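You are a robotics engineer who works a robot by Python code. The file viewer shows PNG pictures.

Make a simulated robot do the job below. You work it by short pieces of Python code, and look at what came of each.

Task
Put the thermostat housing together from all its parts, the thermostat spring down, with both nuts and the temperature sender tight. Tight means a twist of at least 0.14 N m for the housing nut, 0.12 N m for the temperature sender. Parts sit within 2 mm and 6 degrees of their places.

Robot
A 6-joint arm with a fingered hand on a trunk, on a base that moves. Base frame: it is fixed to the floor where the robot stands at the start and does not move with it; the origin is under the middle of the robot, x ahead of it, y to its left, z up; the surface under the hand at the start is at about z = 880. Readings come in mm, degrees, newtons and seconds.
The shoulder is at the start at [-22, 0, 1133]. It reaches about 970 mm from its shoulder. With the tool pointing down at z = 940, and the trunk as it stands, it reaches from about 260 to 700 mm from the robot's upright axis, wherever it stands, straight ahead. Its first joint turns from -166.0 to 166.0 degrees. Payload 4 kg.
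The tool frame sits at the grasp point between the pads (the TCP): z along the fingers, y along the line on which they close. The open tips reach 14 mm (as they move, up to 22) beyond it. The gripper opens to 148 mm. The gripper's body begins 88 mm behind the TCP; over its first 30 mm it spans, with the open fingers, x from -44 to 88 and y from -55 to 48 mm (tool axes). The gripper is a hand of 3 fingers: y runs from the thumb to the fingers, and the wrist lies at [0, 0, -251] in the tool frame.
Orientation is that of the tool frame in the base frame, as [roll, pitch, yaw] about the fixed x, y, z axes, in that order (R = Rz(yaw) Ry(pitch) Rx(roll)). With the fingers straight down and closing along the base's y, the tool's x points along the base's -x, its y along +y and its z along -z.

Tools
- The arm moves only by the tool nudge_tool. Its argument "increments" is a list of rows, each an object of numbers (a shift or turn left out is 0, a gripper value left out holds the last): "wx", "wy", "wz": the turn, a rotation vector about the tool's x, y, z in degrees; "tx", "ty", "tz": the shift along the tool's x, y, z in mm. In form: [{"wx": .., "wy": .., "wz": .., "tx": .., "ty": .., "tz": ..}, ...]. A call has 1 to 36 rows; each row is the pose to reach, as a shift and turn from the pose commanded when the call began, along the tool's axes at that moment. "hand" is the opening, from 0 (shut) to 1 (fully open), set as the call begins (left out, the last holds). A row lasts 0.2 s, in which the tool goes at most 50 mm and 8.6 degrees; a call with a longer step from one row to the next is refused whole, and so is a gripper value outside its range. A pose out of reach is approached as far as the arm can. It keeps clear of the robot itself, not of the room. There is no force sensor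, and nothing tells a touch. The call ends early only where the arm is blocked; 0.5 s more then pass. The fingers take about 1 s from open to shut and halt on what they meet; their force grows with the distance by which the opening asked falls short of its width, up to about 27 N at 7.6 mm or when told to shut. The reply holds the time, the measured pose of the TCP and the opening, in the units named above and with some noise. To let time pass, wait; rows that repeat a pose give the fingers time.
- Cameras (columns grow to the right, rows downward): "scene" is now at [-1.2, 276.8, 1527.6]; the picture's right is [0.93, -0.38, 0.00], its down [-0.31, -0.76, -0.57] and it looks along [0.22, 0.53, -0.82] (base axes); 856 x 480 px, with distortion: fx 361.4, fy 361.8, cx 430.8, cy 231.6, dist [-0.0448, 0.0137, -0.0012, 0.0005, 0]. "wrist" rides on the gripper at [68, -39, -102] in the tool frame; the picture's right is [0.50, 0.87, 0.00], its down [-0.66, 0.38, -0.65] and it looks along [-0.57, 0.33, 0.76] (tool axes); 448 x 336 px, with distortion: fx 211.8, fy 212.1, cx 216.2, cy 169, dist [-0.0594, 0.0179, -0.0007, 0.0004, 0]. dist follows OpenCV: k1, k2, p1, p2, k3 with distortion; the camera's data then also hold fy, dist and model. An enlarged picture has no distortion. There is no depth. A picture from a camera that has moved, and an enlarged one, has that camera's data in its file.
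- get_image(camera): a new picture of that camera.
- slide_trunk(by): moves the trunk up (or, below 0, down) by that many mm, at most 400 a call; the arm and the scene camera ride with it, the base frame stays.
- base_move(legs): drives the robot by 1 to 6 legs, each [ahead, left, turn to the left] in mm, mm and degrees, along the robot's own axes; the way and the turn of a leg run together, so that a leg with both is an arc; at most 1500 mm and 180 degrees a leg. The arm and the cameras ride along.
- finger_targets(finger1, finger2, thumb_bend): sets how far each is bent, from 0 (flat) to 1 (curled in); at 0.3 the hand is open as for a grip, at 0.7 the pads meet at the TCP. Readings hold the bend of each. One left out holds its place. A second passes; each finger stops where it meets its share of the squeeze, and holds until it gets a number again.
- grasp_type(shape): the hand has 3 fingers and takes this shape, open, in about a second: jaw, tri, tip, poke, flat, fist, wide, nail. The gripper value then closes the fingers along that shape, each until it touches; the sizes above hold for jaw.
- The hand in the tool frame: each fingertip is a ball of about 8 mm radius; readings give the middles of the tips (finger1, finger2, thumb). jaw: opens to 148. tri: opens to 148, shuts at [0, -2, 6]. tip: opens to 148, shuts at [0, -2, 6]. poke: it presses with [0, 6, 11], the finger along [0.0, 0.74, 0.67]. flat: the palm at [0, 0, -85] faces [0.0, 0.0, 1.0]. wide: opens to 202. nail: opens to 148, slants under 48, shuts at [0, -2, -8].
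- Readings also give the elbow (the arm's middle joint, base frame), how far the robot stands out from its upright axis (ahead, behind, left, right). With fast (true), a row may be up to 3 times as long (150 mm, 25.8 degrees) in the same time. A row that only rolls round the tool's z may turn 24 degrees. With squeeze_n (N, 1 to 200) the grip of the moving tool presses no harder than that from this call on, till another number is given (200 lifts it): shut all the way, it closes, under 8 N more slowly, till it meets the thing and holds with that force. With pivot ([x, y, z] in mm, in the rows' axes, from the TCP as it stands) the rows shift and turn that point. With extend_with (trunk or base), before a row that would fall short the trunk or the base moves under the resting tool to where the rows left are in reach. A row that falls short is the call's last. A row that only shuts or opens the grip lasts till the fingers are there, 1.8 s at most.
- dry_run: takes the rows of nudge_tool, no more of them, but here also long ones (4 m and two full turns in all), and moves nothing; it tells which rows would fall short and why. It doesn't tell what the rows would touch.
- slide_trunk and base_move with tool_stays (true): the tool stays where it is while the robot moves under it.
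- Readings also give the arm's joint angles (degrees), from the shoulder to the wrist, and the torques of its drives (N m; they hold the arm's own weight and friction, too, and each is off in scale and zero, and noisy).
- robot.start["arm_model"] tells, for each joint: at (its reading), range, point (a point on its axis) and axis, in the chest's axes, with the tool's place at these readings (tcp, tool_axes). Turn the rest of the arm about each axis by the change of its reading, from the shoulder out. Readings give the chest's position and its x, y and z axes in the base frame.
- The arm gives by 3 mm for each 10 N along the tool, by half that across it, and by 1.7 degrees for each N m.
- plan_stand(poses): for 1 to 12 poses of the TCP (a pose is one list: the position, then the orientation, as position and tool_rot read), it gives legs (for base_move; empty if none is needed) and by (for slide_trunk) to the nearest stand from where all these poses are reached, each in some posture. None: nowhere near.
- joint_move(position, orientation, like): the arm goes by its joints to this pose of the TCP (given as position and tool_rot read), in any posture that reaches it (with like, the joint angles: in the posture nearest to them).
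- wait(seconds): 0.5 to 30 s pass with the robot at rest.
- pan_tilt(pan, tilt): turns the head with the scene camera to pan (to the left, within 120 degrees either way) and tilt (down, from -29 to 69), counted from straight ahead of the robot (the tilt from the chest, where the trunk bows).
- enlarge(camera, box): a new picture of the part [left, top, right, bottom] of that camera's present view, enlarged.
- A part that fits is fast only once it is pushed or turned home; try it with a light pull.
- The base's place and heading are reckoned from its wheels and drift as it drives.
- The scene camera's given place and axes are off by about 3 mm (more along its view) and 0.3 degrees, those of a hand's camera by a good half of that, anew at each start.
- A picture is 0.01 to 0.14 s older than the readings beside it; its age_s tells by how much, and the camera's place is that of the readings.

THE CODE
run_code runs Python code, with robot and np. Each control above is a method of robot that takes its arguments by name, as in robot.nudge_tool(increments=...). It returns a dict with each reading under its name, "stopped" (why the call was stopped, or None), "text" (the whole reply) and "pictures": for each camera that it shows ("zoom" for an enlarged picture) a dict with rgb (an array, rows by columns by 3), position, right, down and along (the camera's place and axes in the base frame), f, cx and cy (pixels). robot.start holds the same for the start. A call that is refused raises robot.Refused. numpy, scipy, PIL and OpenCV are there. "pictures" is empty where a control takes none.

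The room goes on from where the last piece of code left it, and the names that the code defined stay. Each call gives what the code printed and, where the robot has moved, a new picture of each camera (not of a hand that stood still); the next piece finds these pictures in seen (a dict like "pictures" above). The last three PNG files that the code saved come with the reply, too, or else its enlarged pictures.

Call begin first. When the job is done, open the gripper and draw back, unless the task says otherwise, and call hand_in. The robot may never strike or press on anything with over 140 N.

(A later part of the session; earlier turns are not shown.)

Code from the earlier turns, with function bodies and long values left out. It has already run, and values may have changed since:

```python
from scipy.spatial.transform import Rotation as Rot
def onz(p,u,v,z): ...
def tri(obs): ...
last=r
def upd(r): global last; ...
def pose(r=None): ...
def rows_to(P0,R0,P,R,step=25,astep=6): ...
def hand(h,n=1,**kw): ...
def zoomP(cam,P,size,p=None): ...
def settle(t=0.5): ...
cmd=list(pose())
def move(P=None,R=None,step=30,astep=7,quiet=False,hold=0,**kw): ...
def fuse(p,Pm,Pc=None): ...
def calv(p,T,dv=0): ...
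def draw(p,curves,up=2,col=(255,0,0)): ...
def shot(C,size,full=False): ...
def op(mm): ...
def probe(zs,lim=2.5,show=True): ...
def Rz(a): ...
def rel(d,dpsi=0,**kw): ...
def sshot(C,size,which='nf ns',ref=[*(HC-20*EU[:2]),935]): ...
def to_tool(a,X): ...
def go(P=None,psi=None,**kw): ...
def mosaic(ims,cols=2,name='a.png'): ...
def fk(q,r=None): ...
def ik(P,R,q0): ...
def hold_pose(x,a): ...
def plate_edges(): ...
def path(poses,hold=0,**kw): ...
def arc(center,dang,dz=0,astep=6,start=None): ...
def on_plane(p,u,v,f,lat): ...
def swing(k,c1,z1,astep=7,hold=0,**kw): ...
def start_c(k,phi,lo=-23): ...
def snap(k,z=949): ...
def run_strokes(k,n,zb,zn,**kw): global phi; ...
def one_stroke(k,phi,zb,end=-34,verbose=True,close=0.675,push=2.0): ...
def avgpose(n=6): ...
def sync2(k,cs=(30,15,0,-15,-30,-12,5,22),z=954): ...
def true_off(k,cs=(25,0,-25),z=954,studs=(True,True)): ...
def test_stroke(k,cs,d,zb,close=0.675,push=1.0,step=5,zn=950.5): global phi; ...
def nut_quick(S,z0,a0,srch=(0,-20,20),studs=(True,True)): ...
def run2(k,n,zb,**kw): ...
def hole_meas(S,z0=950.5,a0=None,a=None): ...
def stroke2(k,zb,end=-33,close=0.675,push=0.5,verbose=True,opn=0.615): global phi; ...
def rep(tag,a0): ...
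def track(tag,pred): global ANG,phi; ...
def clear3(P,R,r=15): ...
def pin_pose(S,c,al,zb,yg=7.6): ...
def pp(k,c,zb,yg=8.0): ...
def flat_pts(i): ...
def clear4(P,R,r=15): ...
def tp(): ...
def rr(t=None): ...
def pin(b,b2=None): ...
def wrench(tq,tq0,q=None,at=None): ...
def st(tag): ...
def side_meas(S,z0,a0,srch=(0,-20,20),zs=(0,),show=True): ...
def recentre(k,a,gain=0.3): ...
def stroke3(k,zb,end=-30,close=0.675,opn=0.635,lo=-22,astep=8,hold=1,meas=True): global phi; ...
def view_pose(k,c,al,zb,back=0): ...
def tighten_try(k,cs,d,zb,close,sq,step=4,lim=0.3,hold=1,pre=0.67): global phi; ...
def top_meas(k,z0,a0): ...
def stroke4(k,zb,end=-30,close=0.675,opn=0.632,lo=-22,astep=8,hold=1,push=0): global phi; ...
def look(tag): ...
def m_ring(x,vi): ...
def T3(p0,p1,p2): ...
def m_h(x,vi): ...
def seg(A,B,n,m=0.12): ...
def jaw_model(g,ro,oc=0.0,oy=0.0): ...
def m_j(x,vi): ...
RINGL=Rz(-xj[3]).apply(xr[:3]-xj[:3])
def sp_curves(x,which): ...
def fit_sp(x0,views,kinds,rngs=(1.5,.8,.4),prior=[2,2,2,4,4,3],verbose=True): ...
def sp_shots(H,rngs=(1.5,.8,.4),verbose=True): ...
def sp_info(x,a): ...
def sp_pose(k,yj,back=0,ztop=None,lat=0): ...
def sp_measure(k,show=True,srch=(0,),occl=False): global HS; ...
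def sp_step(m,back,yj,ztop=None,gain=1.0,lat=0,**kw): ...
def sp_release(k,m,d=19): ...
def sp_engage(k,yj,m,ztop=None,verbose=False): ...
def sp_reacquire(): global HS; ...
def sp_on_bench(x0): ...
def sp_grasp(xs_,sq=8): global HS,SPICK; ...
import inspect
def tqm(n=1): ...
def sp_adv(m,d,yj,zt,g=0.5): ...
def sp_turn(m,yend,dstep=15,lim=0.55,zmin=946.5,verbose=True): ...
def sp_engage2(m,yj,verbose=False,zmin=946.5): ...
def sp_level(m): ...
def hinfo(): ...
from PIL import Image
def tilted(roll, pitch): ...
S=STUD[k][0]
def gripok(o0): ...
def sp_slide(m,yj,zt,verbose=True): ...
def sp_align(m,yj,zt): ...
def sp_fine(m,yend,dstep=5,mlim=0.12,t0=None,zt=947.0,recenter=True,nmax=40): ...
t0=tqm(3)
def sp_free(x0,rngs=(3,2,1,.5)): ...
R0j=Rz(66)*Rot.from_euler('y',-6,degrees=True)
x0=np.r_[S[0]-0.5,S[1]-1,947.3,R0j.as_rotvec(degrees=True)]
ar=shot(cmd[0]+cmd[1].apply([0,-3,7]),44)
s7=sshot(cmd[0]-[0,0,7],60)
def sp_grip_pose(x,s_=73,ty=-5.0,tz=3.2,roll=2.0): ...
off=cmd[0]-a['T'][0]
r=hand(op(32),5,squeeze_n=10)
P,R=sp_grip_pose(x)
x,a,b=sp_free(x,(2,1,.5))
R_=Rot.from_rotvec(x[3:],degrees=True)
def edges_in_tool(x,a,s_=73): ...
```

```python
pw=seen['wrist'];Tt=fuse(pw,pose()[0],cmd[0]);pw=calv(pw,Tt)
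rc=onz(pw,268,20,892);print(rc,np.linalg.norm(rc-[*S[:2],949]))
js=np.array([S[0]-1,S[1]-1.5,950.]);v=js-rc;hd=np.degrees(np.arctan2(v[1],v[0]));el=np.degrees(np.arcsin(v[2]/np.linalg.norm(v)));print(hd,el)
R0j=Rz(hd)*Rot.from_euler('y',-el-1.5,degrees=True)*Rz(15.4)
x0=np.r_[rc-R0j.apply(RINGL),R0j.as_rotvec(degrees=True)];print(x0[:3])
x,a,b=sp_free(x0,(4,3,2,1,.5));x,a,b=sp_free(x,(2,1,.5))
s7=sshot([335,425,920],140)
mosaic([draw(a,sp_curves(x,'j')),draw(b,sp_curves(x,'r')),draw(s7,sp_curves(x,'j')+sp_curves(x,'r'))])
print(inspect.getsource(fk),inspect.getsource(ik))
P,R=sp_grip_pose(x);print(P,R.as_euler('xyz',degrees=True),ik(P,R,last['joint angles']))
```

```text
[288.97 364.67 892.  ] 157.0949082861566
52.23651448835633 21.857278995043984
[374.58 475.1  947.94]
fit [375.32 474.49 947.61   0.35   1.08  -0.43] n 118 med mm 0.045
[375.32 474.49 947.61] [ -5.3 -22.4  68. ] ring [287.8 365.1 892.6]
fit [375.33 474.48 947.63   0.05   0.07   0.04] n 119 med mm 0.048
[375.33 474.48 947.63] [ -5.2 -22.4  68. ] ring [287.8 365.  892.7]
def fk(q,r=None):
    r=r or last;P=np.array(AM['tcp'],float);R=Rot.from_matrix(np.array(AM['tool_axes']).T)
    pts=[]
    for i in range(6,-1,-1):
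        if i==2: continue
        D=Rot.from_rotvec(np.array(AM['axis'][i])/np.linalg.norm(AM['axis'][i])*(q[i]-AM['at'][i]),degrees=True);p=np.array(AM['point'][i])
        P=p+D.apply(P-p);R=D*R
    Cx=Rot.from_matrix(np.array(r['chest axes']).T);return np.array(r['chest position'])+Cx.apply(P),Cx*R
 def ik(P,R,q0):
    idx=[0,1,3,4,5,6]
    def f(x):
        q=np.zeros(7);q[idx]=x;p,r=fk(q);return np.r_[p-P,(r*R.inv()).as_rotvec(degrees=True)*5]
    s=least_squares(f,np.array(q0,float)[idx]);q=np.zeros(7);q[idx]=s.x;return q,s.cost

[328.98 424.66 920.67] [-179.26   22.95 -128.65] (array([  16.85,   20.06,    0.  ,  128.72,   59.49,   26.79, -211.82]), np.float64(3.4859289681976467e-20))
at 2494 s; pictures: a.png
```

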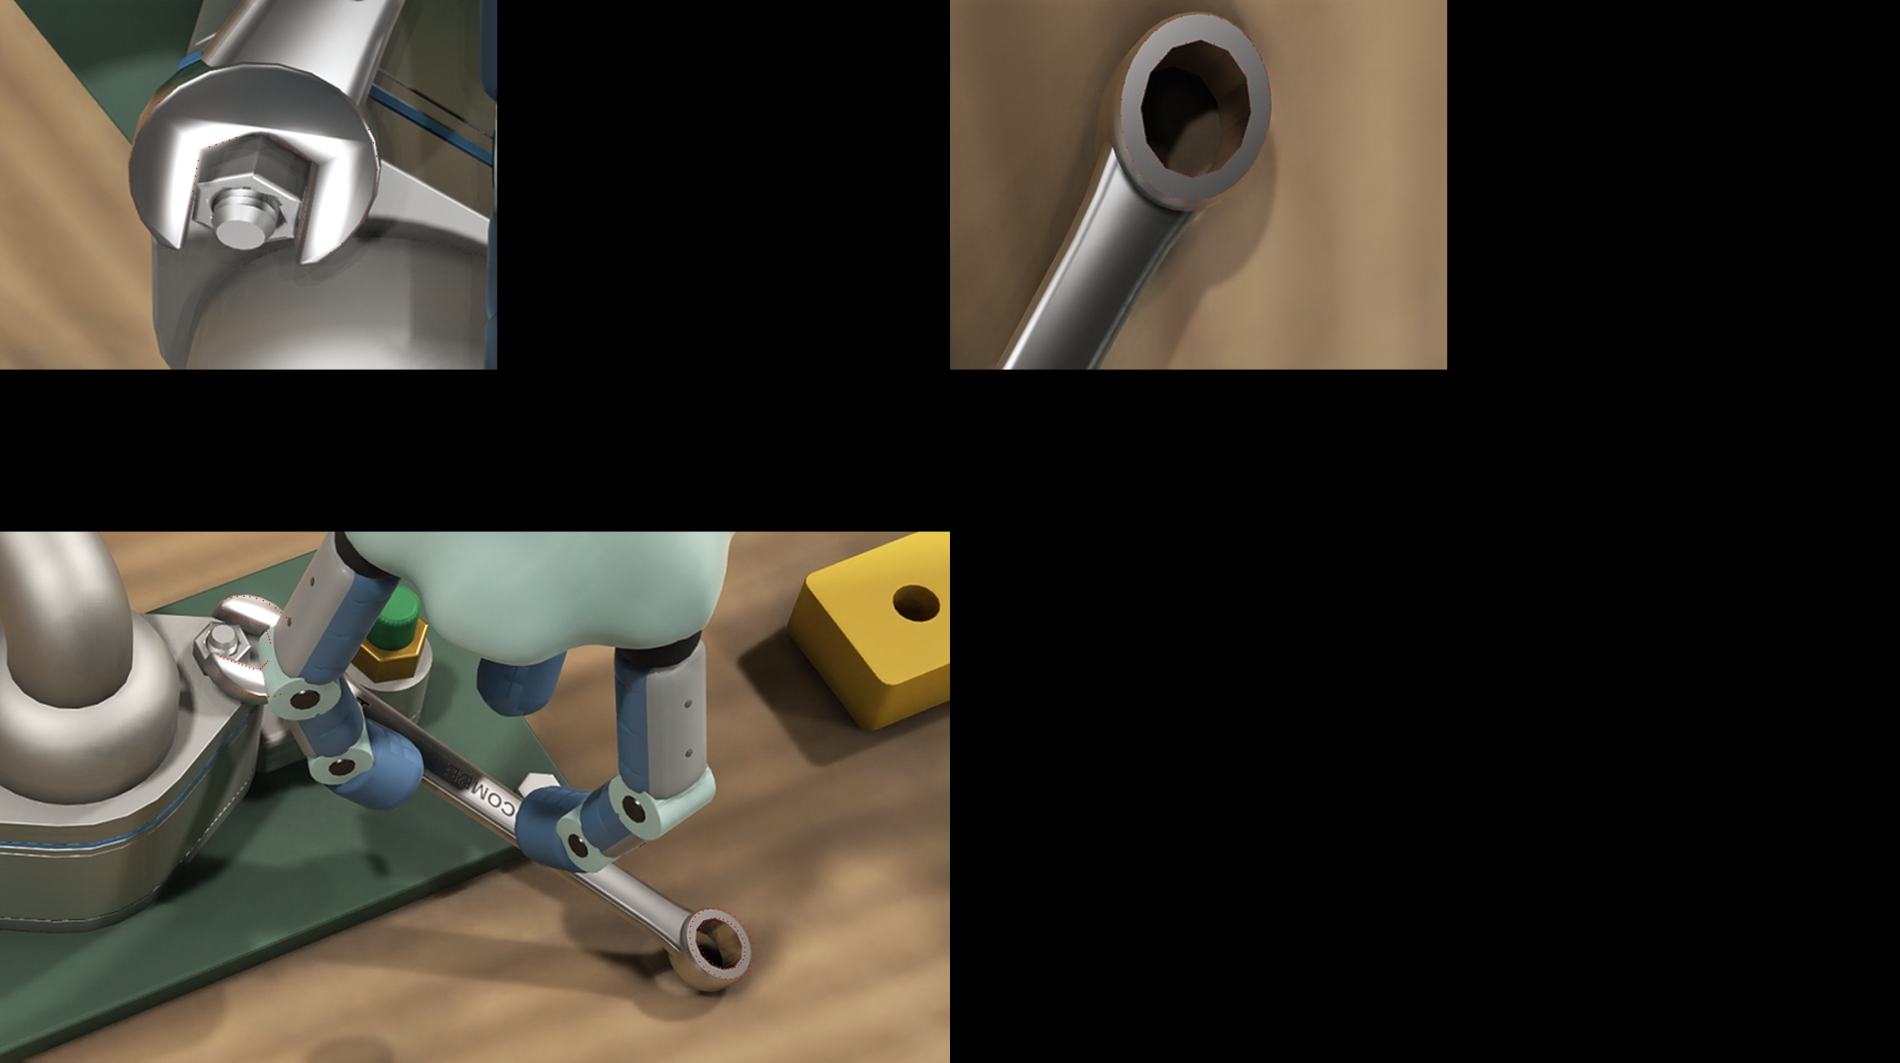

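```python
xs_=x.copy();PGi,RGi=sp_grip_pose(xs_)
l0=last
for dz in (0,-100,-200,-270):
    last=dict(l0);last['chest position']=list(np.array(l0['chest position'])+[0,0,dz])
    print(dz,ik(PGi,RGi,l0['joint angles'])[0].round(1))
last=l0
def dry(P,R):
    rows=rows_to(cmd[0],cmd[1],P,R,30,7);return robot.dry_run(increments=rows)['text']
print(dry(PGi-RGi.apply([0,0,30]),RGi))
print(last['joint angles'])
```

```text
0 [  16.8   20.1    0.   128.7   59.5   26.8 -211.8]
-100 [  17.4    7.     0.   125.4   39.5   37.9 -188.9]
-200 [  18.    -2.2    0.   117.6   29.9   52.2 -175.9]
-270 [  18.5   -5.9    0.   109.7   26.5   62.7 -169.8]
would fall short: row 3, 4 (row 3: joint 6 at its end (1 is at the shoulder); short by 4.0 mm and 6.0 degrees; another posture of the arm reaches the last pose; with extend_with the robot looks for a place from which the rows are in reach)
fingertips at the last pose, as now bent (base frame): [[300.0, 410.0, 933.0], [324.0, 440.0, 950.0], [340.0, 403.0, 942.0]]
[4.1, 18.1, 0.0, 119.0, -0.6, 34.9, -145.5]
at 2494 s; pictures: scene, wrist
```

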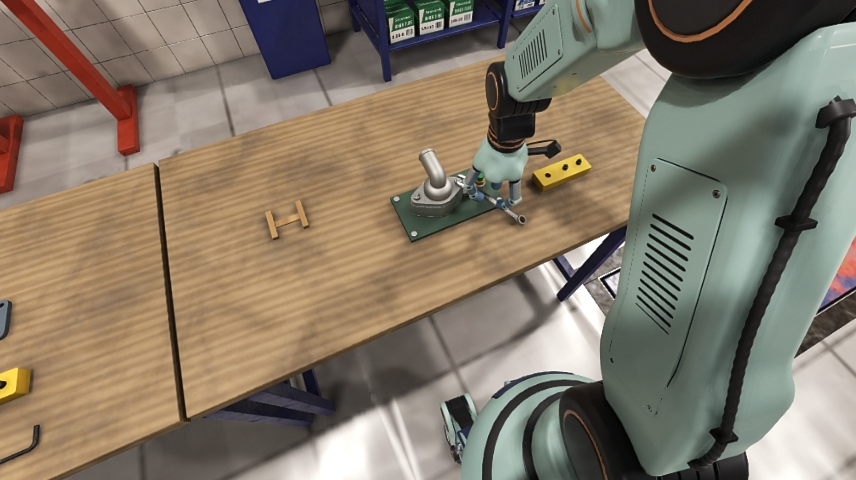

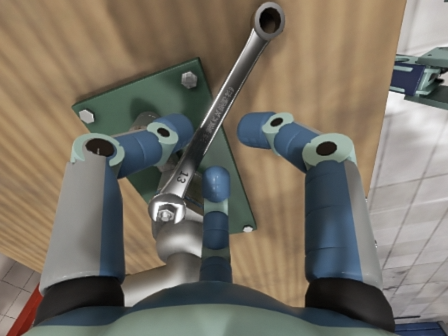

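```python
rel([-5,-5,30],step=10,quiet=True);go([320,395,1040],232,step=20,quiet=True)
for i in range(3): rel([0,0,0],-95,quiet=True)
print(last['joint angles'])
def jpath(P,R,q_guess,n=None):
    q0=np.array(last['joint angles'],float);q1,c=ik(P,R,q_guess);assert c<1e-6 and abs(q1[6])<168,q1
    P0,R0=fk(q0);dP0=cmd[0]-P0;dR0=(cmd[1]*R0.inv()).as_rotvec()
    n=n or int(np.ceil(np.abs(q1-q0).max()/4))+2;W=[]
    for t in np.linspace(0,1,n+1)[1:]:
        p,r=fk(q0+(q1-q0)*t);W.append((p+dP0*(1-t),Rot.from_rotvec(dR0*(1-t))*r))
    return W,q1
Ph=PGi-RGi.apply([0,0,90]);W,q1=jpath(Ph,RGi,[17,20,0,128,59,27,148]);print(q1.round(1),np.array([w[0] for w in W])[::3].round())
path(W,hold=1);print(last['joint angles'])
move(PGi-RGi.apply([0,0,22]),RGi,step=15,hold=2);print(last['joint angles'])
x,a,b=sp_free(xs_,(2.5,1.5,.8,.5));print(edges_in_tool(x,a))
mosaic([draw(a,sp_curves(x,'j')),draw(b,sp_curves(x,'r'))])
```

```text
[9.0, 8.2, 0.0, 115.3, 1.3, 49.5, 133.6]
[ 22.5   7.6   0.  128.7  42.9  37.3 162.3] [[ 317.  398. 1035.]
 [ 310.  405. 1024.]
 [ 307.  408. 1016.]
 [ 306.  406. 1009.]
 [ 306.  398. 1004.]]
[22.5, 7.4, 0.0, 129.3, 43.6, 37.0, 161.5]
t 2509.7 pos [323.5, 419.5, 939.6] rot [-179.0, 22.9, -128.3] err [ 0.1   1.36 -1.32] [-0.19 -0.15  0.25] open 32.0 stop None []
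[18.0, 16.9, 0.0, 129.5, 55.6, 28.5, 151.3]
fit [375.65 474.01 948.59   0.37   0.19   0.1 ] n 106 med mm 0.07
[375.65 474.01 948.59] [ -4.9 -22.7  68. ] ring [288.2 364.8 893.2]
[array([ -0.8, -11.6,  24. ]), array([-0.9,  0.4, 23.5])]
at 2510 s; pictures: scene, wrist, a.png
```

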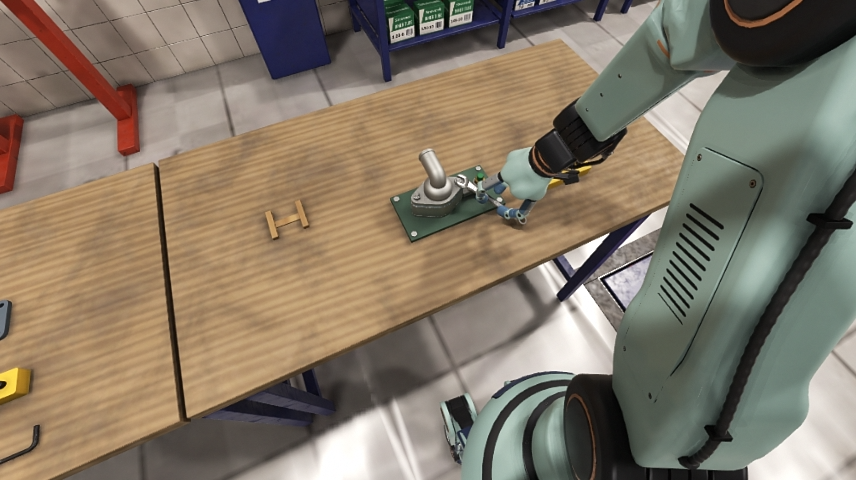

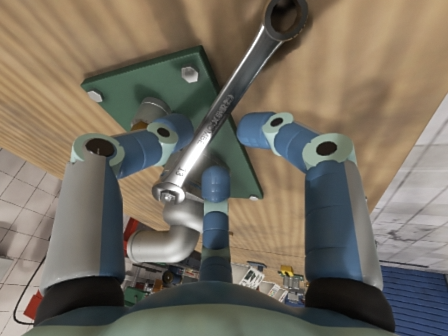

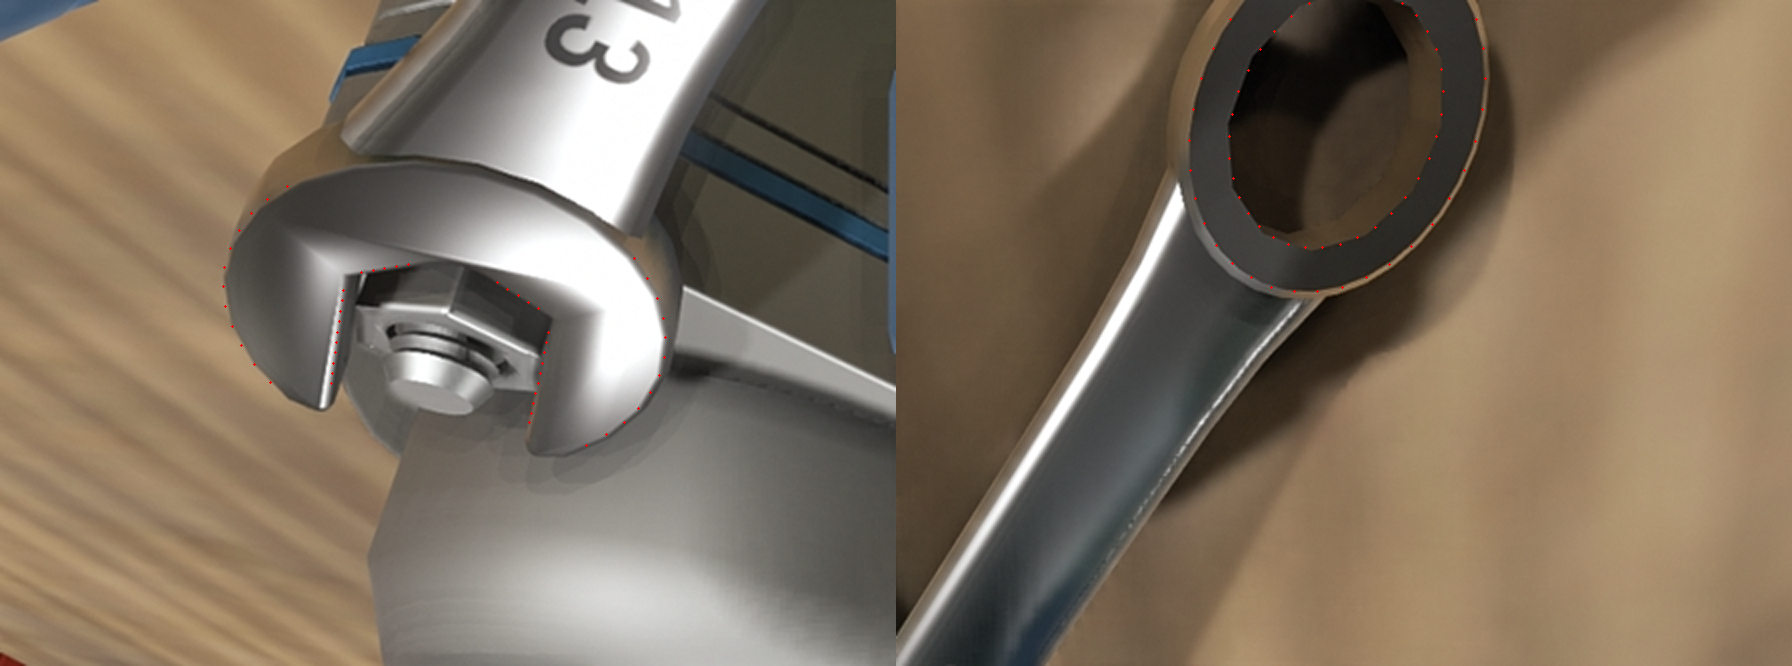

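```python
move(cmd[0]+cmd[1].apply([0,0,20.2]),None,step=6,hold=2)
x,a,b=sp_free(x,(2,1,.5));print(edges_in_tool(x,a))
ims=[]
for h in (26,22,18.5,15):
    r=hand(op(h),4,squeeze_n=14);print(h,r['opening'],r['fingertips'],r['bend'],r['joint torques'][4:])
    x,a,b=sp_free(x,(2,1,.5));print(edges_in_tool(x,a));ims.append(shot(cmd[0]+cmd[1].apply([0,-3,4]),44)['rgb'])
mosaic(ims)
```

```text
t 2511.1 pos [327.8, 425.1, 921.4] rot [-179.1, 23.2, -128.3] err [-0.72  0.98 -0.93] [ 0.1  -0.27  0.29] open 32.0 stop None []
fit [376.38 474.39 948.28   0.86   0.63   0.34] n 105 med mm 0.077
[376.38 474.39 948.28] [ -3.9 -23.2  68. ] ring [289.  365.4 892.2]
[array([ -1.1, -12.5,   5. ]), array([-1.2, -0.5,  4.3])]
26 18.5 [[13.1, 7.8, 3.8], [-11.9, 6.4, 5.3], [0.7, -16.8, 6.0]] [0.67, 0.67, 0.65] [0.19, -0.01, -0.08]
fit [376.22 474.12 947.62   1.56   0.43  -0.66] n 76 med mm 0.109
[376.22 474.12 947.62] [ -2.8 -24.5  66.9] ring [287.1 367.7 889.3]
[array([ -0.5, -11.1,   6.8]), array([-0.8,  0.9,  5.9])]
22 23.0 [[17.2, 9.5, 6.3], [-16.2, 9.6, 5.6], [0.3, -19.1, 6.1]] [0.64, 0.65, 0.64] [0.07, 0.18, -0.01]
fit [375.96 473.71 947.48   0.15   0.12   0.1 ] n 77 med mm 0.117
[375.96 473.71 947.48] [ -2.6 -24.6  66.9] ring [286.9 367.3 889.1]
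[array([  0. , -11. ,   6.7]), array([-0.3,  1. ,  5.7])]
18.5 17.0 [[13.2, 8.3, 4.5], [-12.5, 7.3, 5.7], [0.2, -15.2, 6.2]] [0.66, 0.67, 0.66] [0.17, 0.03, -0.07]
fit [375.97 473.07 946.83   0.98   0.23  -0.77] n 79 med mm 0.116
[375.97 473.07 946.83] [ -2.  -25.4  65.8] ring [285.3 368.9 887. ]
[array([  0.8, -10.1,   8.1]), array([0.3, 1.9, 7. ])]
15 14.5 [[10.6, 6.7, 4.2], [-8.7, 6.1, 3.9], [-0.4, -15.5, 7.3]] [0.69, 0.69, 0.66] [0.15, 0.05, -0.06]
fit [375.73 472.59 946.57  -1.75   1.35   0.6 ] n 108 med mm 0.049
[375.73 472.59 946.57] [ -1.4 -23.3  66.2] ring [284.8 365.7 892.1]
[array([  1.4, -11. ,   5.4]), array([1. , 0.9, 4.3])]
at 2517 s; pictures: scene, wrist, a.png
```

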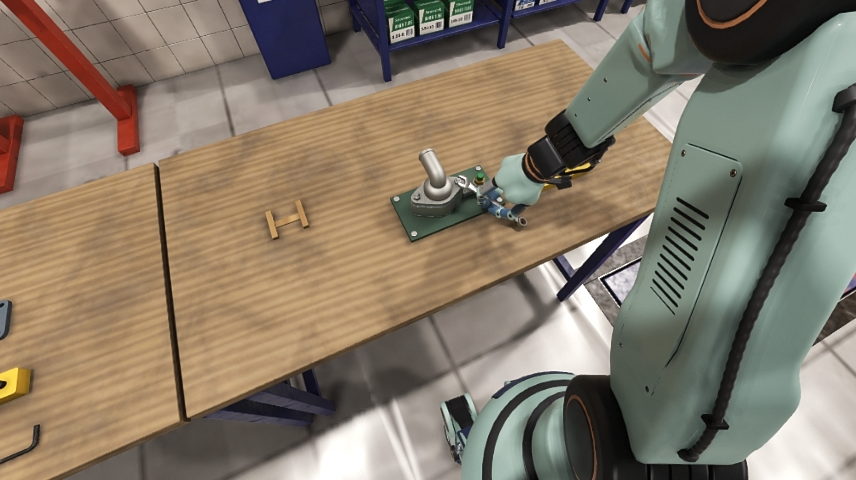

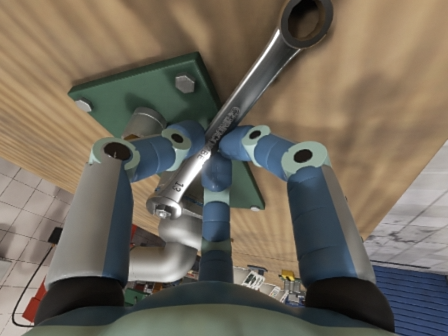

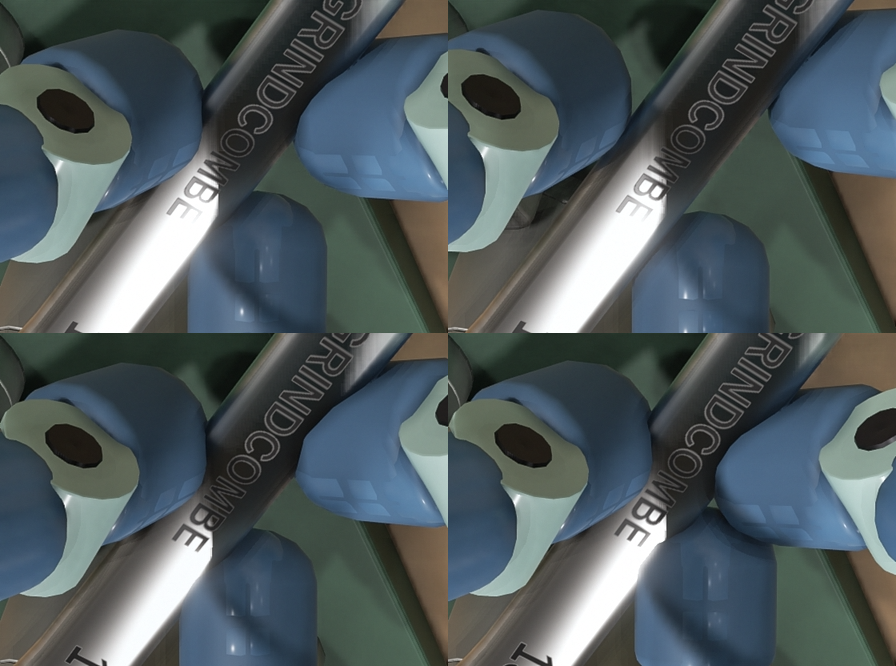

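```python
hand(op(28),4)
x,a,b=sp_free(x,(2.5,1.5,.8,.5));E=edges_in_tool(x,a);print(E)
# wanted before closing: thumb-side edge z 4.8, finger-side edge z 3.0, middle at y=-4.6
Rh=Rot.from_rotvec(x[3:],degrees=True)
P,R=sp_grip_pose(x,s_=73,ty=-4.6,tz=3.7,roll=7.0);Ta=a['T'];D=R*Ta[1].inv()
move(cmd[0]+(P-Ta[0]),D*cmd[1],step=2,astep=2,hold=3,quiet=True)
x,a,b=sp_free(x,(2,1,.5));print(edges_in_tool(x,a))
```

```text
fit [375.54 472.32 946.69   0.11   0.16   0.35] n 104 med mm 0.063
[375.54 472.32 946.69] [ -1.2 -23.3  66.5] ring [285.1 365.  892.3]
[array([  1.7, -11.2,   4.9]), array([1.3, 0.7, 3.7])]
fit [374.96 472.33 946.34   0.2    0.28   0.09] n 101 med mm 0.056
[374.96 472.33 946.34] [ -0.8 -23.4  66.4] ring [284.4 365.1 892. ]
[array([  0. , -10.2,   4.6]), array([-0. ,  1.7,  3.1])]
at 2520 s; pictures: scene, wrist, 4684_zoom.png, 4687_zoom.png, 4688_zoom.png
```

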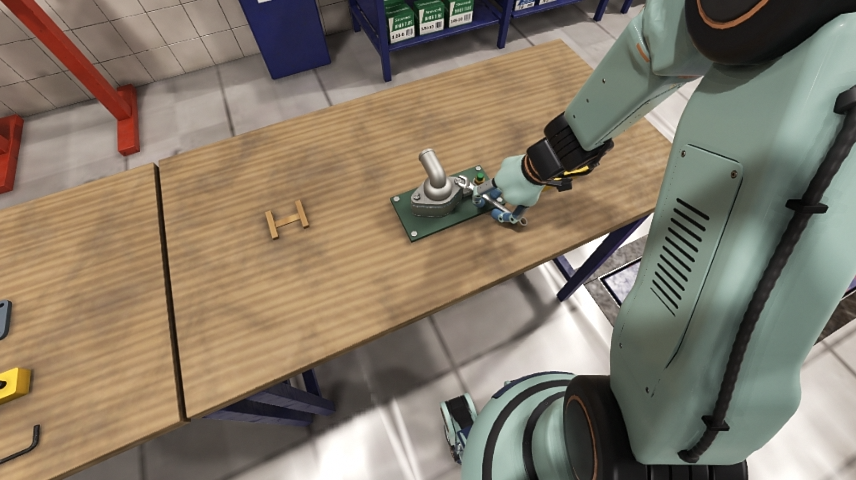

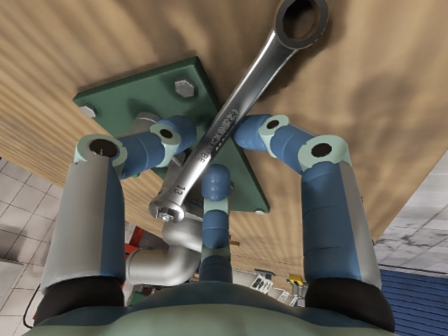

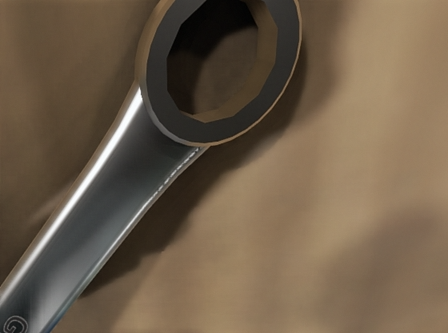

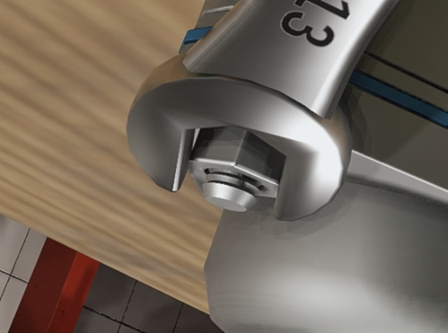

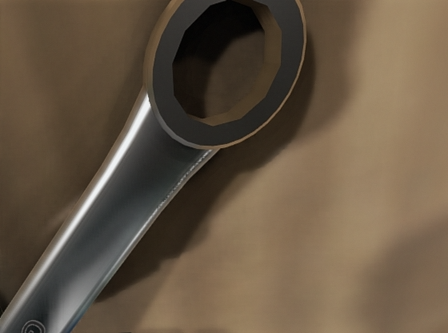

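```python
r=hand(op(15.5),6,squeeze_n=12);print(r['opening'],r['fingertips'])
x,a,b=sp_free(x,(2.5,1.5,.8,.5));print(edges_in_tool(x,a));HS=hold_pose(x,a)
def hedges(s_=73): return [(HS[0]+HS[1].apply(Rz(-15.4).apply([-s_,w_,-1.5]))).round(1) for w_ in (-6,6)]
rel(Rz(66.4).apply([-1.5,0,4]),step=1.5,quiet=True,hold=2)
for i in range(3):
    x,a,b=sp_shots(HS,rngs=(2.5,1.2,.7,.4),verbose=False);HS=sp_info(x,a);print(hedges(),last['opening'],last['fingertips'])
    if i<2: upd(robot.nudge_tool(increments=[dict(tx=0.5*np.sin(j*np.pi/3)) for j in range(1,31)]))
mosaic([draw(a,sp_curves(x,'j')),shot(cmd[0]+cmd[1].apply([0,-3,4]),44)['rgb']])
```

```text
10.2 [[8.3, 4.9, 4.6], [-10.5, 6.2, 4.5], [0.6, -11.0, 5.5]]
fit [374.58 472.89 944.67   3.46   0.33  -0.21] n 30 med mm 0.137
[374.58 472.89 944.67] [  1.1 -26.4  65.4] ring [283.3 369.4 884.5]
[array([ 0.4, -7.8,  9.7]), array([0.2, 4. , 7.7])]
jaw [373.95 471.76 947.44] rpy [  3.6 -29.5  63.7] | in tool [-72.3   -3.54   5.67] [  10.6   -7.6 -168.1]
[array([ 0.4, -5. , 14.2]), array([-0. ,  6.7, 11.7])] 14.6 [[13.4, 8.0, 6.0], [-13.2, 8.5, 5.7], [0.1, -16.0, 6.2]]
jaw [374.81 471.71 945.39] rpy [  5.3 -30.9  62.6] | in tool [-72.56  -3.62   7.32] [  11.9   -8.8 -169.2]
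[array([ 0.1, -3.7, 17.1]), array([-0.6,  8. , 14.2])] 14.6 [[13.4, 8.0, 6.0], [-13.2, 8.5, 5.7], [0.1, -16.0, 6.2]]
jaw [375.23 474.01 942.81] rpy [  8.2 -27.4  63.8] | in tool [-72.61  -2.92  10.45] [  15.2   -5.5 -167.7]
[array([ 0.5, -5.1, 15.3]), array([ 0. ,  6.4, 12. ])] 14.6 [[13.4, 8.0, 6.0], [-13.2, 8.5, 5.7], [0.1, -16.0, 6.2]]
at 2535 s; pictures: scene, wrist, a.png
```

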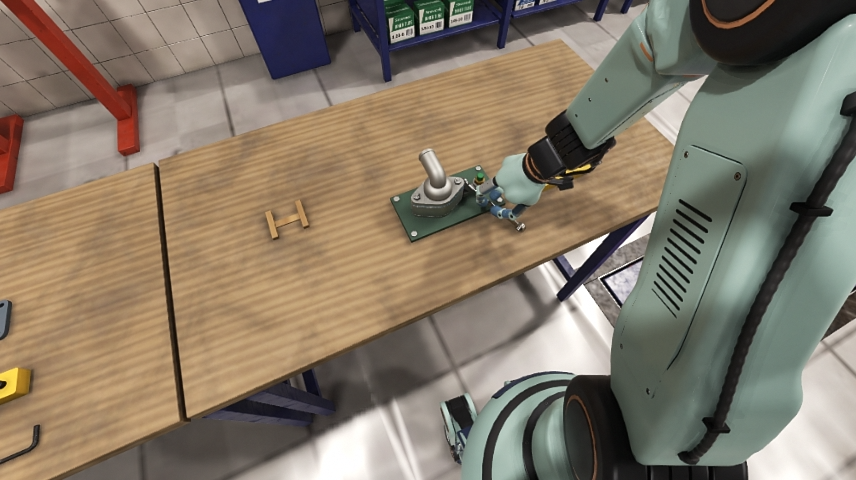

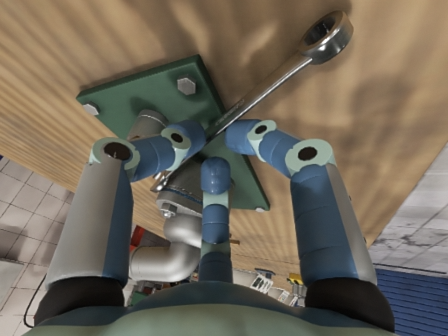

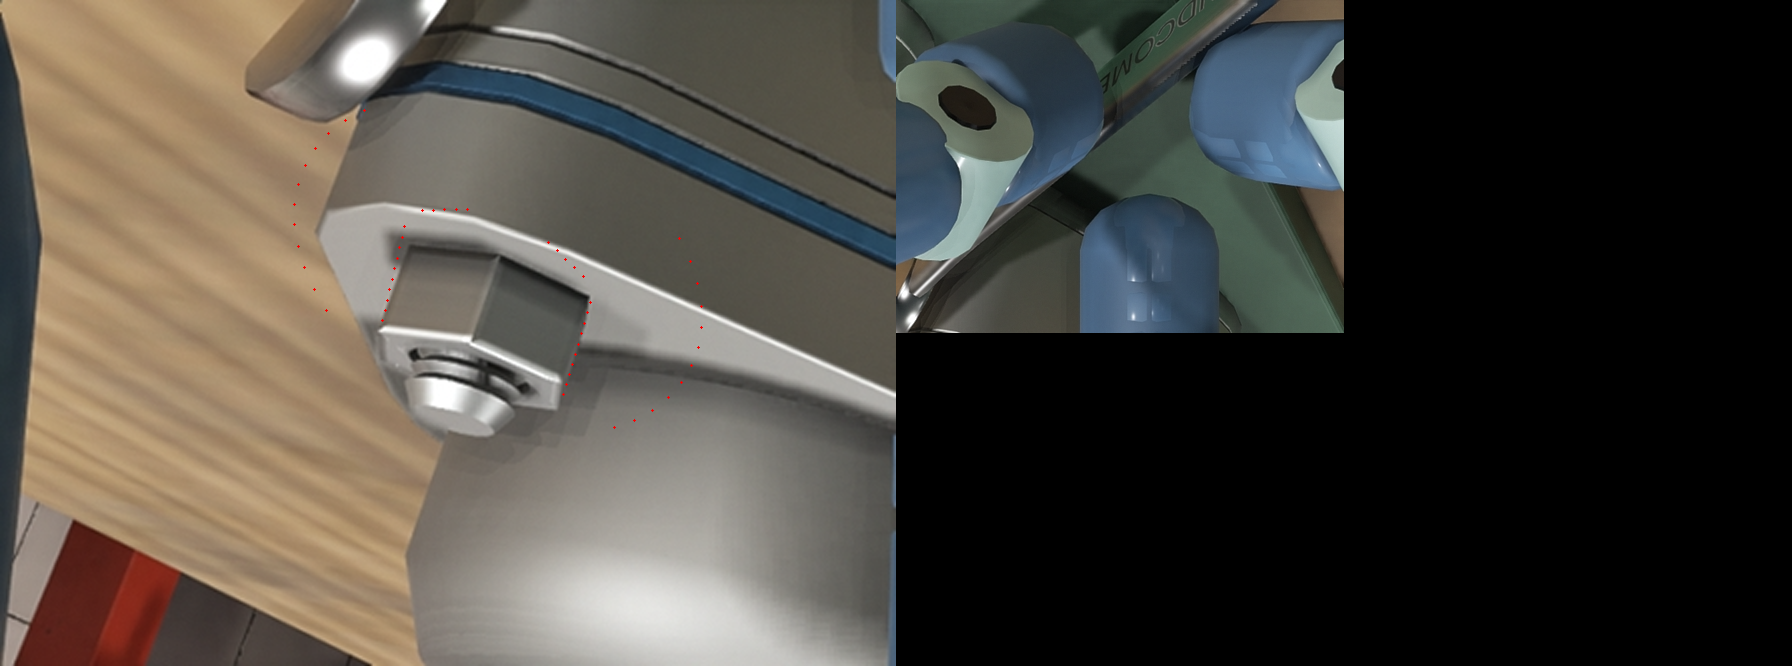

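```python
hand(op(30),4)
move(cmd[0]-cmd[1].apply([0,0,80]),None,step=15,quiet=True);print(last['joint angles'])
Rv=Rz(-53)*Rot.from_euler('x',180,degrees=True)
W,q1=jpath(np.array([320,395,1040.]),Rv,[9,8,0,115,1,49,133]);path(W,hold=1);print(last['joint angles'])
for i in range(3): rel([0,0,0],92,quiet=True)
print(last['joint angles'])
go([325,380,975],223,step=20,hold=2);settle()
a1=shot([335,410,905],190);s1=sshot([335,410,905],160)
Image.fromarray(s1['rgb']).save('z1.png');Image.fromarray(a1['rgb']).resize((896,666)).save('z2.png');print(s1['rgb'].shape,a1['rgb'].shape)
```

```text
[21.9, 7.4, 0.0, 130.5, 45.1, 34.4, 161.9]
[9.2, 8.1, 0.0, 115.4, 1.8, 49.1, 132.8]
[9.1, 8.2, 0.0, 115.2, 1.5, 49.6, -143.0]
t 2552.0 pos [322.5, 379.0, 974.9] rot [-180.0, 0.1, -136.7] err [-2.5 -1.  -0.1] [ 0.07 -0.07  0.3 ] open 29.6 stop None []
(479, 856, 3) (333, 448, 3)
at 2553 s; pictures: scene, wrist, z1.png, z2.png
```

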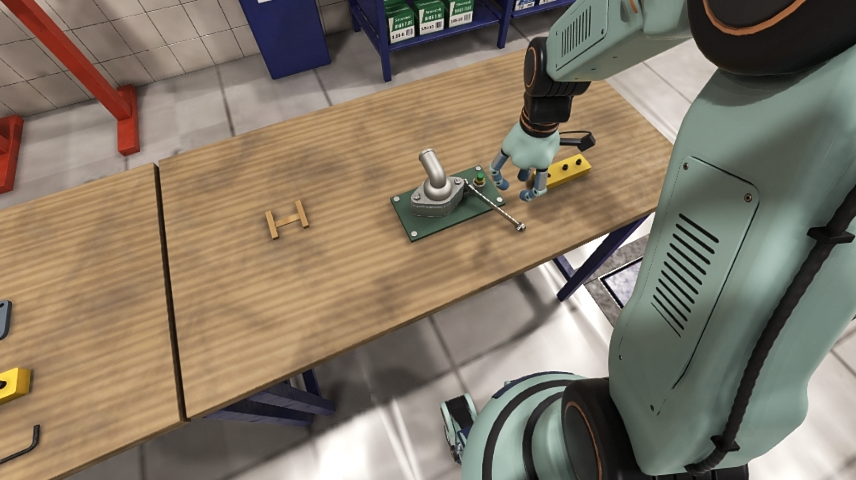

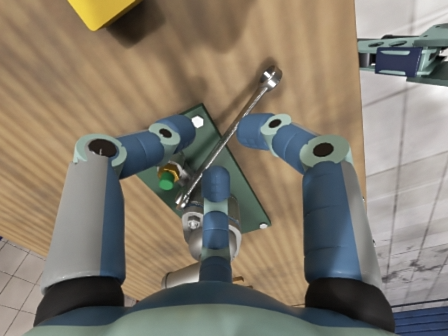

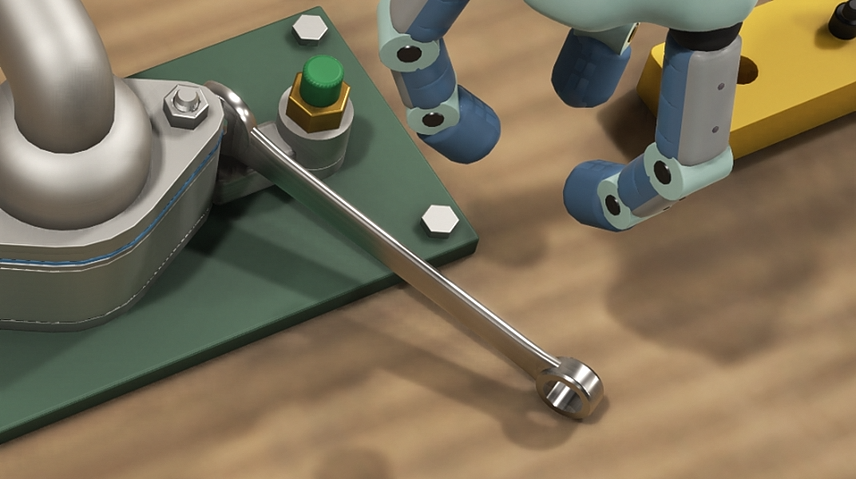

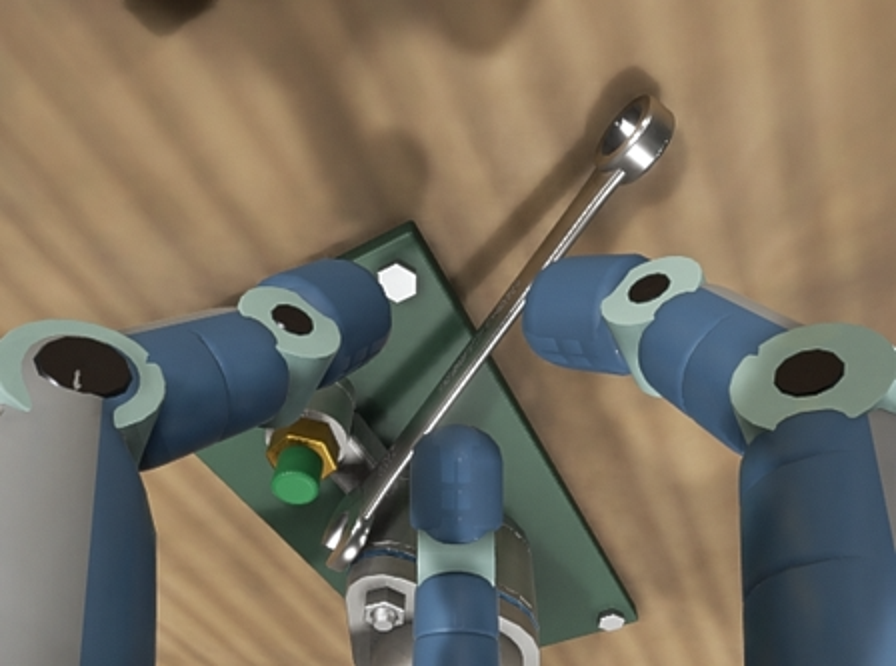

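```python
PJ,e1=tri([(s1,256,130),(a1,365/2,517/2)]);PR,e2=tri([(s1,556,363),(a1,622/2,173/2)]);RC,e3=tri([(s1,570,388),(a1,636/2,137/2)])
u=(PJ-PR)/np.linalg.norm(PJ-PR);az=np.degrees(np.arctan2(u[1],u[0]));print(PJ,e1,PR,e2,RC,e3,'az',az,'el',np.degrees(np.arcsin(u[2])))
G=RC+76*u;print(G);psi=az+180;yt=np.array([np.sin(np.radians(psi)),-np.cos(np.radians(psi)),0])
line=[(np.array([PR+(PJ-PR)*t for t in np.linspace(0,1,30)]),None,0,'g'),(np.array([RC+u*t for t in np.linspace(0,150,31)]),None,0,'g')]
go([*(G+1.5*yt)[:2],955],psi,step=10,hold=2);settle()
a3=shot(G,130);s3=sshot(G,130)
Image.fromarray(draw(a3,line)).resize((896,666)).save('z1.png');Image.fromarray(draw(s3,line)).resize((1284,718)).save('z2.png')
```

```text
[376.76 455.24 925.73] [0.7819350427248332, 0.7819350427247712] [278.62 379.62 898.43] [0.2856227196365885, 0.28562271963651126] [272.78 374.94 889.79] [0.3631592551180329, 0.363159255118025] az 37.6175090518737 el 12.427895572683102
[331.57 420.24 906.14]
t 2554.0 pos [328.2, 421.4, 953.6] rot [179.9, 0.2, -142.1] err [-2.46 -0.03 -1.4 ] [ 0.2  -0.1   0.28] open 29.6 stop None []
at 2555 s; pictures: scene, wrist, z1.png, z2.png
```

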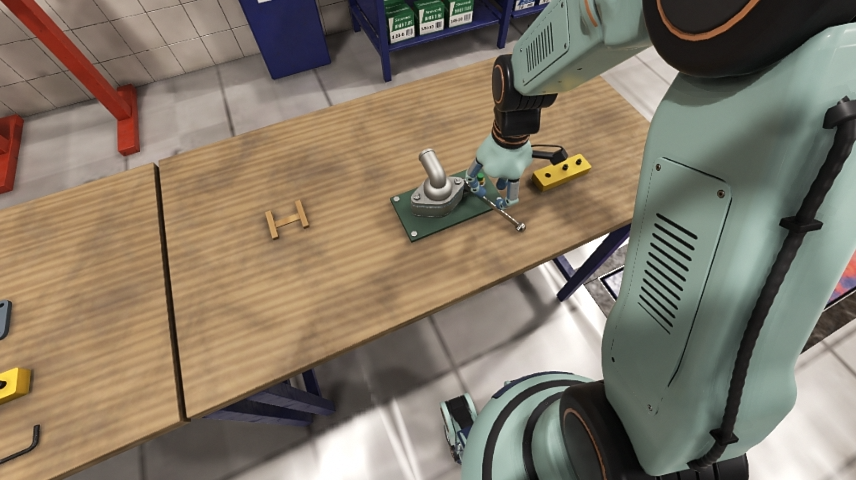

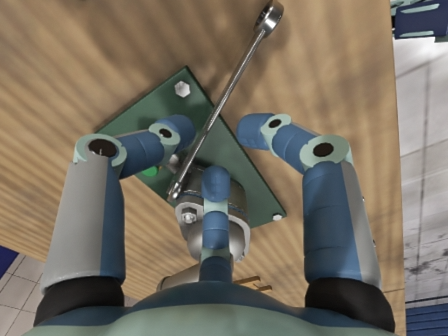

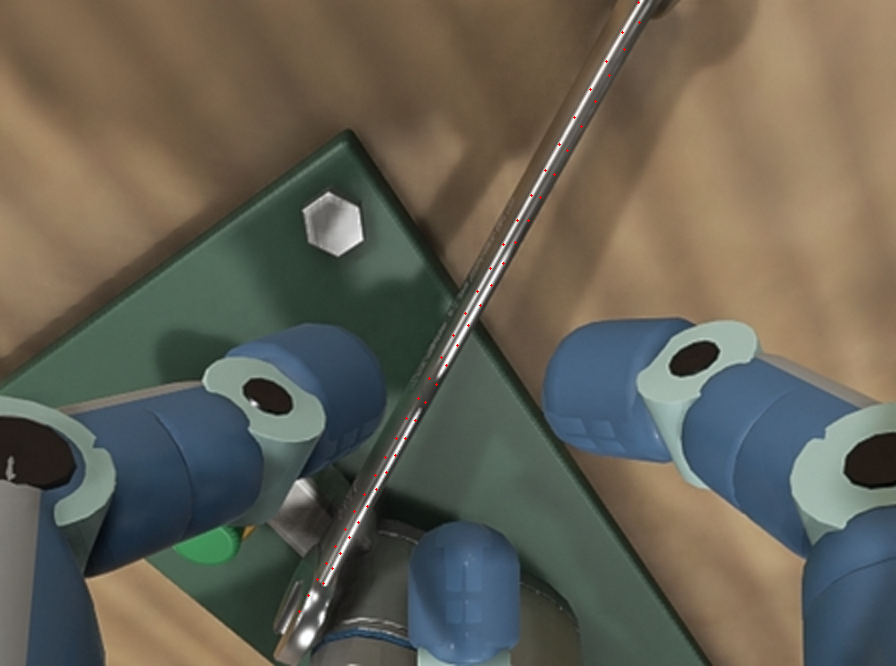

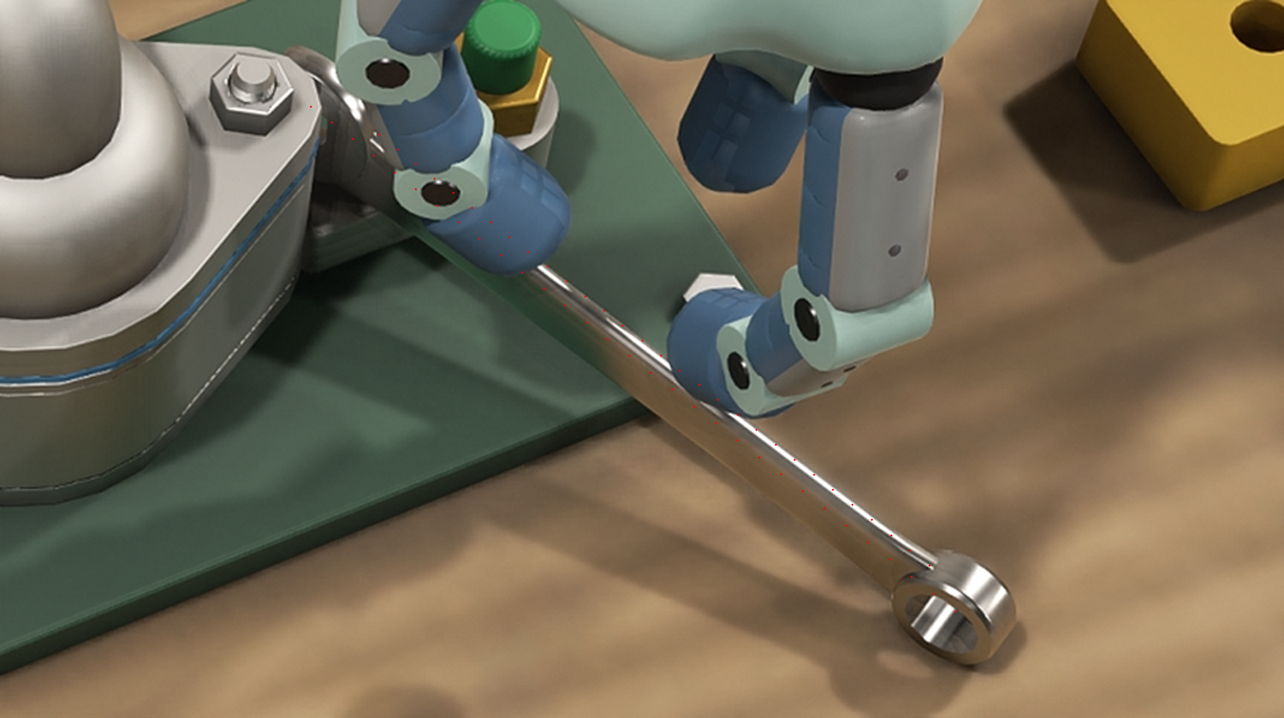

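```python
cmd[0]=cmd[0]+[-2.0,-0.2,-1.0]
hand(op(26),4,squeeze_n=12)
T0=G+1.8*yt
go([*T0[:2],925],psi,step=10,quiet=True,hold=1)
o=probe([919,915,913,911.3],lim=1.5)
r=hand(0,8,squeeze_n=12);print(r['opening'],r['fingertips'],r['joint torques'])
uh=np.array([u[0],u[1],0])
rel(-2*uh-1*yt+[0,0,6],step=2,hold=2);rel(-4*uh-3*yt+[0,0,14],step=4,hold=2);settle()
print(last['opening'],last['fingertips'])
s3=sshot(G+[0,0,15],150)
Image.fromarray(s3['rgb']).save('z2.png')
```

```text
919 [331.3, 421.1, 919.5] 0.5 [-14.97  -3.46  -0.1   -0.02] [6.1 6.  6.2] 26.1
915 [332.2, 422.0, 915.3] 0.3 [-15.16  -3.63  -0.15  -0.02] [6.1 6.  6.2] 26.1
913 [330.4, 422.7, 913.1] 0.1 [-15.02  -3.49  -0.14  -0.03] [6.1 6.  6.2] 26.1
911.3 [330.4, 421.9, 910.5] -0.8 [-15.16  -3.47  -0.09  -0.02] [6.1 6.  6.2] 26.1
3.8 [[5.7, 4.2, 5.0], [-4.7, 4.8, 5.2], [-0.8, -11.4, 6.3]] [0.64, -15.32, -0.07, -3.8, -0.08, -0.07, -0.01]
t 2562.3 pos [330.8, 419.9, 917.0] rot [179.9, 0.2, -142.1] err [ 1.26  0.22 -0.3 ] [ 0.2  -0.1   0.28] open 4.0 stop None []
t 2563.6 pos [328.2, 415.4, 930.6] rot [179.9, 0.3, -142.1] err [-0.07  0.48 -0.7 ] [ 0.26 -0.18  0.28] open 4.0 stop None []
4.0 [[5.7, 4.2, 5.0], [-4.7, 4.8, 5.2], [-0.8, -11.4, 6.3]]
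at 2564 s; pictures: scene, wrist, z2.png
```

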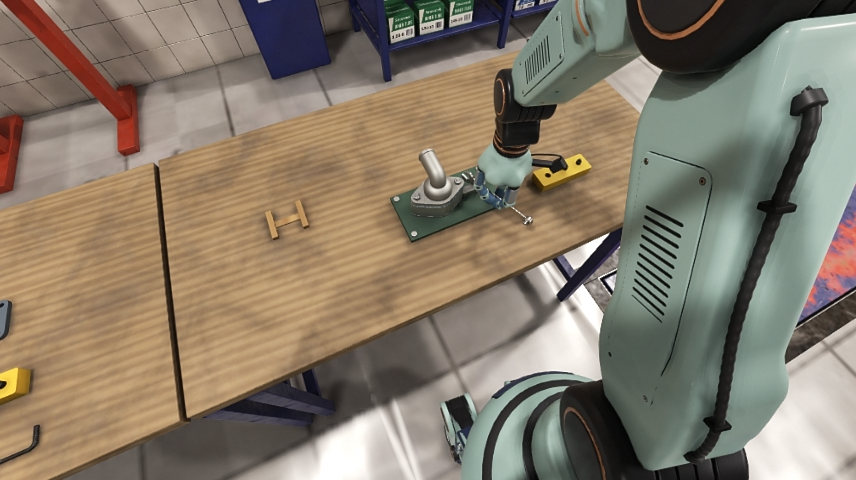

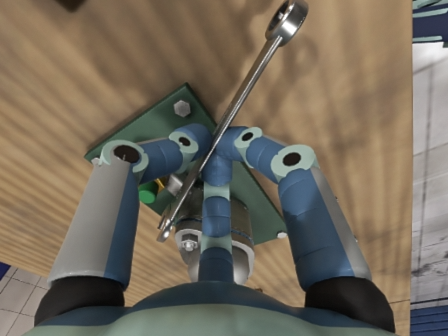

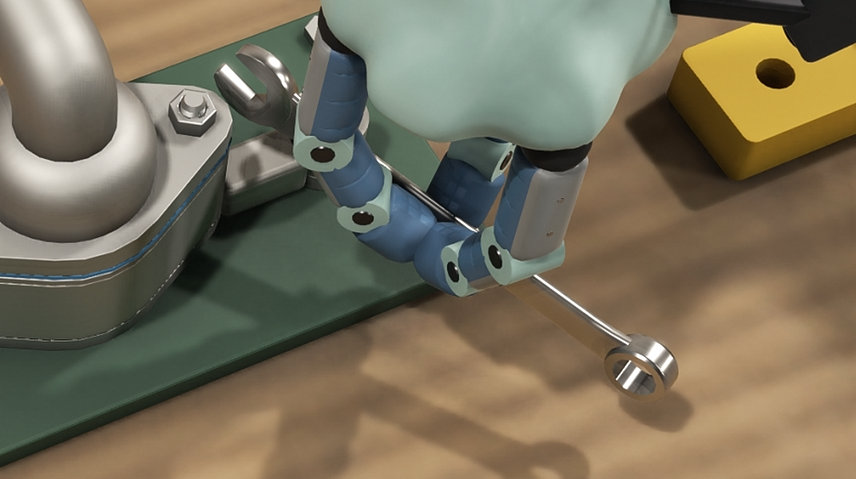

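```python
rel(-5*uh+[0,0,40],step=8,quiet=True);go([370,385,1040],215,step=20,quiet=True);go([560,440,1000],194,step=20,quiet=True)
assert 2.5<last['opening']<6
R0=cmd[1];RL=tilted(0,8.5);HL=np.array([565,440,892.8]);PL=HL-RL.apply([0,-2.5,5.3]);print(PL)
move(PL+[0,0,14],RL,step=12,hold=2)
o=probe(list(PL[2]+np.array([8,5,3,1.8,0.8,-0.2,-1.2,-2.2])),lim=1.2)
s5=sshot([565,440,895],170);Image.fromarray(s5['rgb']).save('z1.png')
```

```text
[565.16 442.62 898.04]
t 2571.9 pos [566.1, 444.1, 912.5] rot [-180.0, -8.2, -165.8] err [0.94 1.48 0.46] [ 0.07 -0.29  0.2 ] open 4.0 stop None []
906.0 [566.4, 444.2, 906.9] 0.9 [-24.51  -6.49   0.24  -0.06] [5.  5.2 6.3] 4.0
903.0 [565.5, 443.3, 903.6] 0.6 [-24.99  -6.56   0.09  -0.04] [5.  5.2 6.3] 4.0
901.0 [566.8, 444.8, 901.5] 0.5 [-24.81  -6.21   0.09  -0.02] [5.  5.2 6.3] 4.0
899.8 [564.8, 444.1, 900.4] 0.6 [-24.87  -6.26   0.08  -0.01] [5.  5.2 6.3] 4.0
898.8 [566.1, 444.3, 899.4] 0.6 [-25.03  -6.36   0.09  -0.01] [5.  5.2 6.3] 4.0
897.8 [566.1, 444.3, 899.1] 1.3 [-24.7   -6.66   0.13  -0.01] [5.  5.2 6.3] 4.0
896.8 [566.2, 444.5, 897.7] 0.9 [-25.38  -6.38   0.1   -0.03] [5.  5.2 6.3] 4.0
895.8 [566.2, 444.5, 897.3] 1.5 [-23.94  -5.7    0.05  -0.03] [5.  5.2 6.3] 4.0
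at 2576 s; pictures: scene, wrist, z1.png
```

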